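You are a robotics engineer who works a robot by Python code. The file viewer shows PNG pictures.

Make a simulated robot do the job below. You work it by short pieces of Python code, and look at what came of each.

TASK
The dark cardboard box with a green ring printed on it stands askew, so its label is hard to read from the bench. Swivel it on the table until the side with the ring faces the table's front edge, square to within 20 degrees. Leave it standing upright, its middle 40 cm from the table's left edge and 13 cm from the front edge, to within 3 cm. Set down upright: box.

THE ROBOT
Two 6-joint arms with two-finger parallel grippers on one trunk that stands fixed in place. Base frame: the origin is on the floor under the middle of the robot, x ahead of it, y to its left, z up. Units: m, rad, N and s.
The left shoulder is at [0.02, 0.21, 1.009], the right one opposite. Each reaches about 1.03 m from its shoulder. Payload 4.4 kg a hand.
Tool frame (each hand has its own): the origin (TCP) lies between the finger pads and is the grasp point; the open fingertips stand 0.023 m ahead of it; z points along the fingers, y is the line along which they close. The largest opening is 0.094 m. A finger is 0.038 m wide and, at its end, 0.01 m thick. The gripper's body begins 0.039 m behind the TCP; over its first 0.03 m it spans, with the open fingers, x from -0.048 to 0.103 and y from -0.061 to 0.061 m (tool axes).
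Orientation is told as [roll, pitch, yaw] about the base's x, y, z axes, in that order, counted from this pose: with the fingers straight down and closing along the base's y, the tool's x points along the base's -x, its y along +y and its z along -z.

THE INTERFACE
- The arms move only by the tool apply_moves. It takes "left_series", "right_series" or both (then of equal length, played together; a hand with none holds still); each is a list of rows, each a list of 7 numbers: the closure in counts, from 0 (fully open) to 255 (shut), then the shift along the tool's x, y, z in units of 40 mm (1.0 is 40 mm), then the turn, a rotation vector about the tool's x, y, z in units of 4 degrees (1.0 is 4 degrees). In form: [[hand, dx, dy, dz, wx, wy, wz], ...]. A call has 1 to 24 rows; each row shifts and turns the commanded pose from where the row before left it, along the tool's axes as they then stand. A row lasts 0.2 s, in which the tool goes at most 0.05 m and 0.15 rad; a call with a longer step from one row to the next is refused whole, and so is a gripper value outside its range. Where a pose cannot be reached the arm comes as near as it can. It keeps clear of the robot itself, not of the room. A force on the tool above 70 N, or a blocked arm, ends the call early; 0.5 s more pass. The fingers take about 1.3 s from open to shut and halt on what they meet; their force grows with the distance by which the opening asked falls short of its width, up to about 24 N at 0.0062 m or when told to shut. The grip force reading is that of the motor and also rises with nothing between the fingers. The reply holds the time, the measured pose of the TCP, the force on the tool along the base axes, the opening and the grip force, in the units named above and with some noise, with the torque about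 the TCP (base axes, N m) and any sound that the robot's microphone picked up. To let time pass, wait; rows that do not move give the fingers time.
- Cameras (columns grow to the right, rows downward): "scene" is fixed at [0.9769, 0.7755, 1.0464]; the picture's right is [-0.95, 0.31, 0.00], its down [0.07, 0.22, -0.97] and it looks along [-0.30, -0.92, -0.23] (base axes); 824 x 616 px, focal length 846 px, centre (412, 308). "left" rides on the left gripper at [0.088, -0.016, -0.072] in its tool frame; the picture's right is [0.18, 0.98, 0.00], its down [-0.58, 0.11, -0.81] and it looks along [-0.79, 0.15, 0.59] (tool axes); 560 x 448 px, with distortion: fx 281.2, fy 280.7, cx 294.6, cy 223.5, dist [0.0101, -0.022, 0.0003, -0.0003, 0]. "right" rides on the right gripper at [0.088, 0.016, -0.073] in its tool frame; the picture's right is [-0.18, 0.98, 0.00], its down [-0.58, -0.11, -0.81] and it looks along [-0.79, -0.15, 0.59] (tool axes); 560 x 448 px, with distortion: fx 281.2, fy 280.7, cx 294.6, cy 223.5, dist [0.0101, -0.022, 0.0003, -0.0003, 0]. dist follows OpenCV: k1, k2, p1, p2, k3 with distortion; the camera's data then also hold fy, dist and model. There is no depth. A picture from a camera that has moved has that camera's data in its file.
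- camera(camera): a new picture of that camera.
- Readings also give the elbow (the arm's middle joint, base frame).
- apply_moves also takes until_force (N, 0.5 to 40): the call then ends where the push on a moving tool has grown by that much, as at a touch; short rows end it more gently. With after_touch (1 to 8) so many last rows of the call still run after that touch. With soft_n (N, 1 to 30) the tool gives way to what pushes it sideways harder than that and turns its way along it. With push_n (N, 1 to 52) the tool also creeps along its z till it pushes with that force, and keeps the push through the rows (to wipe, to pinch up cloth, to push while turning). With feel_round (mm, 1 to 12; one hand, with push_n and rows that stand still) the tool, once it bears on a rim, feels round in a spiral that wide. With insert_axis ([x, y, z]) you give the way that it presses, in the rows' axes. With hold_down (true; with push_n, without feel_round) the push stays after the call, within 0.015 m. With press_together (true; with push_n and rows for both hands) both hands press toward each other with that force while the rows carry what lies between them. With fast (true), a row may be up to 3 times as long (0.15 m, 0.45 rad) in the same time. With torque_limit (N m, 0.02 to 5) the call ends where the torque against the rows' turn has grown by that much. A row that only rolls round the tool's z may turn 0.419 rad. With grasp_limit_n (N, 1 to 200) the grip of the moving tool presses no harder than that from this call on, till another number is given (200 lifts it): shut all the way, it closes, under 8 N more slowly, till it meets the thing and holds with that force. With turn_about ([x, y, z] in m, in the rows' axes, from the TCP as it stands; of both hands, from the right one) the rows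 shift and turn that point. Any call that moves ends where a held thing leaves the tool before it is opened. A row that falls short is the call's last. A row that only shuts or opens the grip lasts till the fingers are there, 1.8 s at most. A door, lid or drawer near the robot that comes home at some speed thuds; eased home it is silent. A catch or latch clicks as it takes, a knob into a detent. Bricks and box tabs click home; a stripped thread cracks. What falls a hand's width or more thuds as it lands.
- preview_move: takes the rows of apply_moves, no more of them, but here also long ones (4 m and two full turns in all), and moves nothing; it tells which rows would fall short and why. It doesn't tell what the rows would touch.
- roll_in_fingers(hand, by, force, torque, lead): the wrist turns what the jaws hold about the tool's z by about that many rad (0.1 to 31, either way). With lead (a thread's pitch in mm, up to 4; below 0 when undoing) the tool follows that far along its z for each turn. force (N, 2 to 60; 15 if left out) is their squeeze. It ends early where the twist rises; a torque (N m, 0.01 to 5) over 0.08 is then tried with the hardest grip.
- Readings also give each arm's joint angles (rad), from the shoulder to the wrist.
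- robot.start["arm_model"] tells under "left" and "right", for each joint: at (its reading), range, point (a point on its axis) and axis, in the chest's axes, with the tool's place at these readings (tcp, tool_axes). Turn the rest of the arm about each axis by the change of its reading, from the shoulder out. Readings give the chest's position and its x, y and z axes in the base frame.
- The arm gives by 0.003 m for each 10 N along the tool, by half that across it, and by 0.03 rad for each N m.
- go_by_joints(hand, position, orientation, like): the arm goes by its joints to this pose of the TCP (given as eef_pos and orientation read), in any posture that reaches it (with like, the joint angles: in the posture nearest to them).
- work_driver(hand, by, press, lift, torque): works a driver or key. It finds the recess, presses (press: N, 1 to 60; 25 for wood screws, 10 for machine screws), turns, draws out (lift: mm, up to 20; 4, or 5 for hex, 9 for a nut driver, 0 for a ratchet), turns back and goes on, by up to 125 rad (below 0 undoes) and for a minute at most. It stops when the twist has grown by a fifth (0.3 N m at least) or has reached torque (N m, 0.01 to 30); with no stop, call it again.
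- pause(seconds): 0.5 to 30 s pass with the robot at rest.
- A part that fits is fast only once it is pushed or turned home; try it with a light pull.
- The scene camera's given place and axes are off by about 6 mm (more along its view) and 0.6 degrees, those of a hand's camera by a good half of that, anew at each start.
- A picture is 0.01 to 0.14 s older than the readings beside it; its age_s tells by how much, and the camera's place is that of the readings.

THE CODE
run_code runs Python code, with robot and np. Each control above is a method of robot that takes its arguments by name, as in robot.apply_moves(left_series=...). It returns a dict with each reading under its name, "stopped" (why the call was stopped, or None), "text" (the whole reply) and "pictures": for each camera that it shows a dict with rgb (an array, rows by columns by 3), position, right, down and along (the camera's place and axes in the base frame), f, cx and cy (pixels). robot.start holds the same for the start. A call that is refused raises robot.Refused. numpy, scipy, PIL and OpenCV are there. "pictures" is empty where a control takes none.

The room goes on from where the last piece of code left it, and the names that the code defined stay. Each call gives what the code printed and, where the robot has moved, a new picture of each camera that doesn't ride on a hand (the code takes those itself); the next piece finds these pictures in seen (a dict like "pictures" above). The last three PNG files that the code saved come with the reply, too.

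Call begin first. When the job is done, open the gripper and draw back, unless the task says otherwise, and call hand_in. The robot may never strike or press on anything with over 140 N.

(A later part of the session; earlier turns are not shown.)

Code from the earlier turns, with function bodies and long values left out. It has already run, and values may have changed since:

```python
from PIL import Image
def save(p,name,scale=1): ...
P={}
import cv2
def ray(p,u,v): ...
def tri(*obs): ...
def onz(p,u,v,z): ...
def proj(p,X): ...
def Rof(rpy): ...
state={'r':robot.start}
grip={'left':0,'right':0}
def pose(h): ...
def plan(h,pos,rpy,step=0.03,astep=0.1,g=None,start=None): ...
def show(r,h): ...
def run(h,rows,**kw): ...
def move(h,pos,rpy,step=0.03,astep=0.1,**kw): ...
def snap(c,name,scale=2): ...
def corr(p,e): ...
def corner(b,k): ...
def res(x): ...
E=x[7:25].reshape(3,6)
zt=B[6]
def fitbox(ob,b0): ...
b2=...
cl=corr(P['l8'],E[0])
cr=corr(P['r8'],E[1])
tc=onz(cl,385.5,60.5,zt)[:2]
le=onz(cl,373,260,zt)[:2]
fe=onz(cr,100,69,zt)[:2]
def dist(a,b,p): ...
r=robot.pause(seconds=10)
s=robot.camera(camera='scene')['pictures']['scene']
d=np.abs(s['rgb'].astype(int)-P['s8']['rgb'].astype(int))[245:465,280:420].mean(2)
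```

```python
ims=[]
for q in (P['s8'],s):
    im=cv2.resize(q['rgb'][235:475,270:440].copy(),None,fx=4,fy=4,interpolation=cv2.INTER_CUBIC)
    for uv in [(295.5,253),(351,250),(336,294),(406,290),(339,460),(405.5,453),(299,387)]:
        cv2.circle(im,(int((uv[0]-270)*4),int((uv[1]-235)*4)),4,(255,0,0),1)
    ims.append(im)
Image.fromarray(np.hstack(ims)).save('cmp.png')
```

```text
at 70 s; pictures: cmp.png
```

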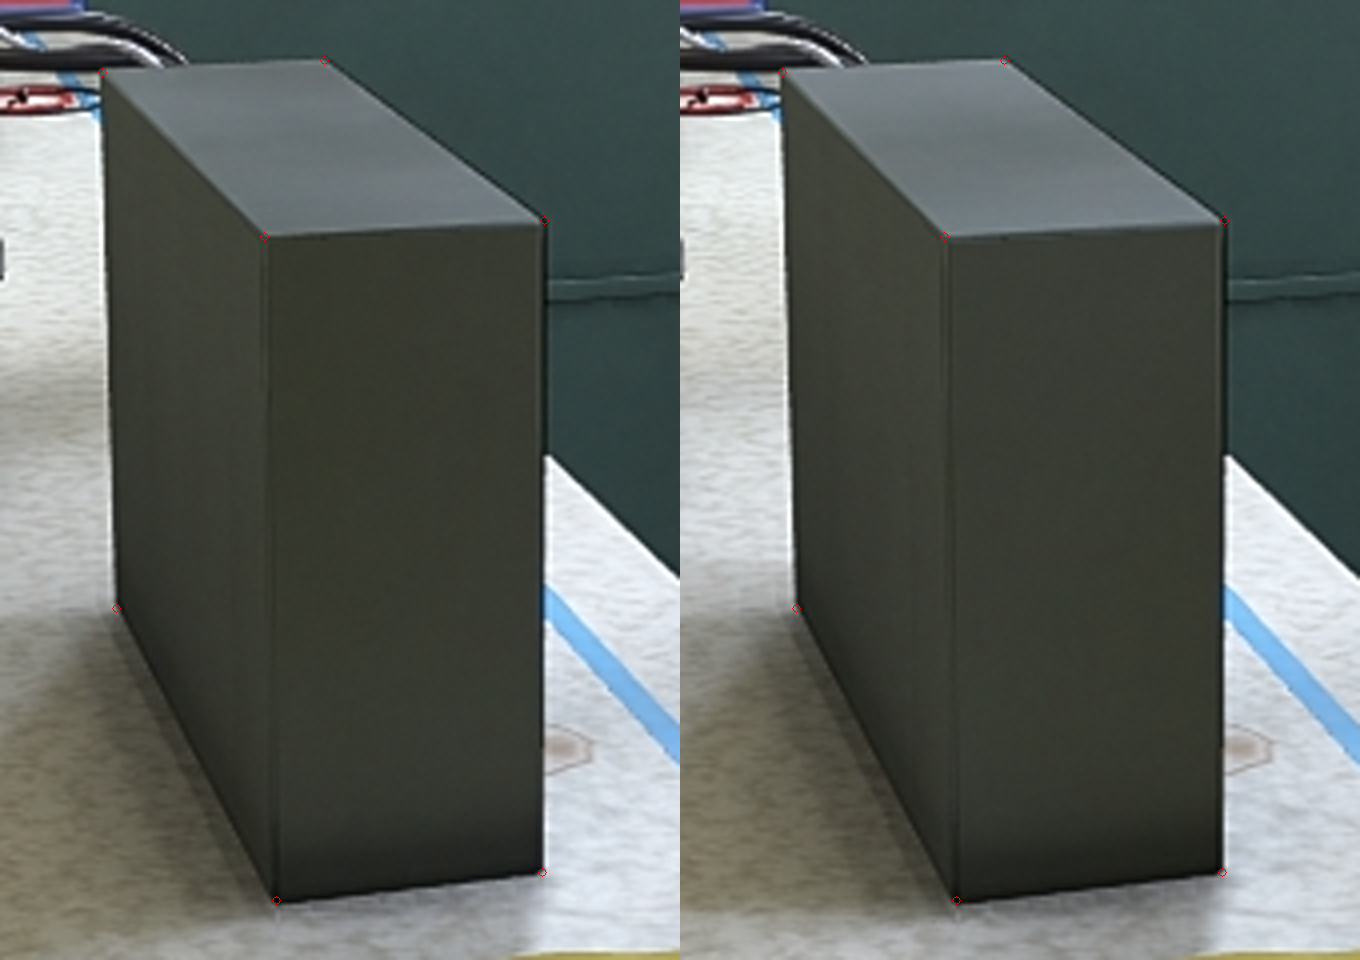

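Request:
hand_in()

```text
Handed in.
```

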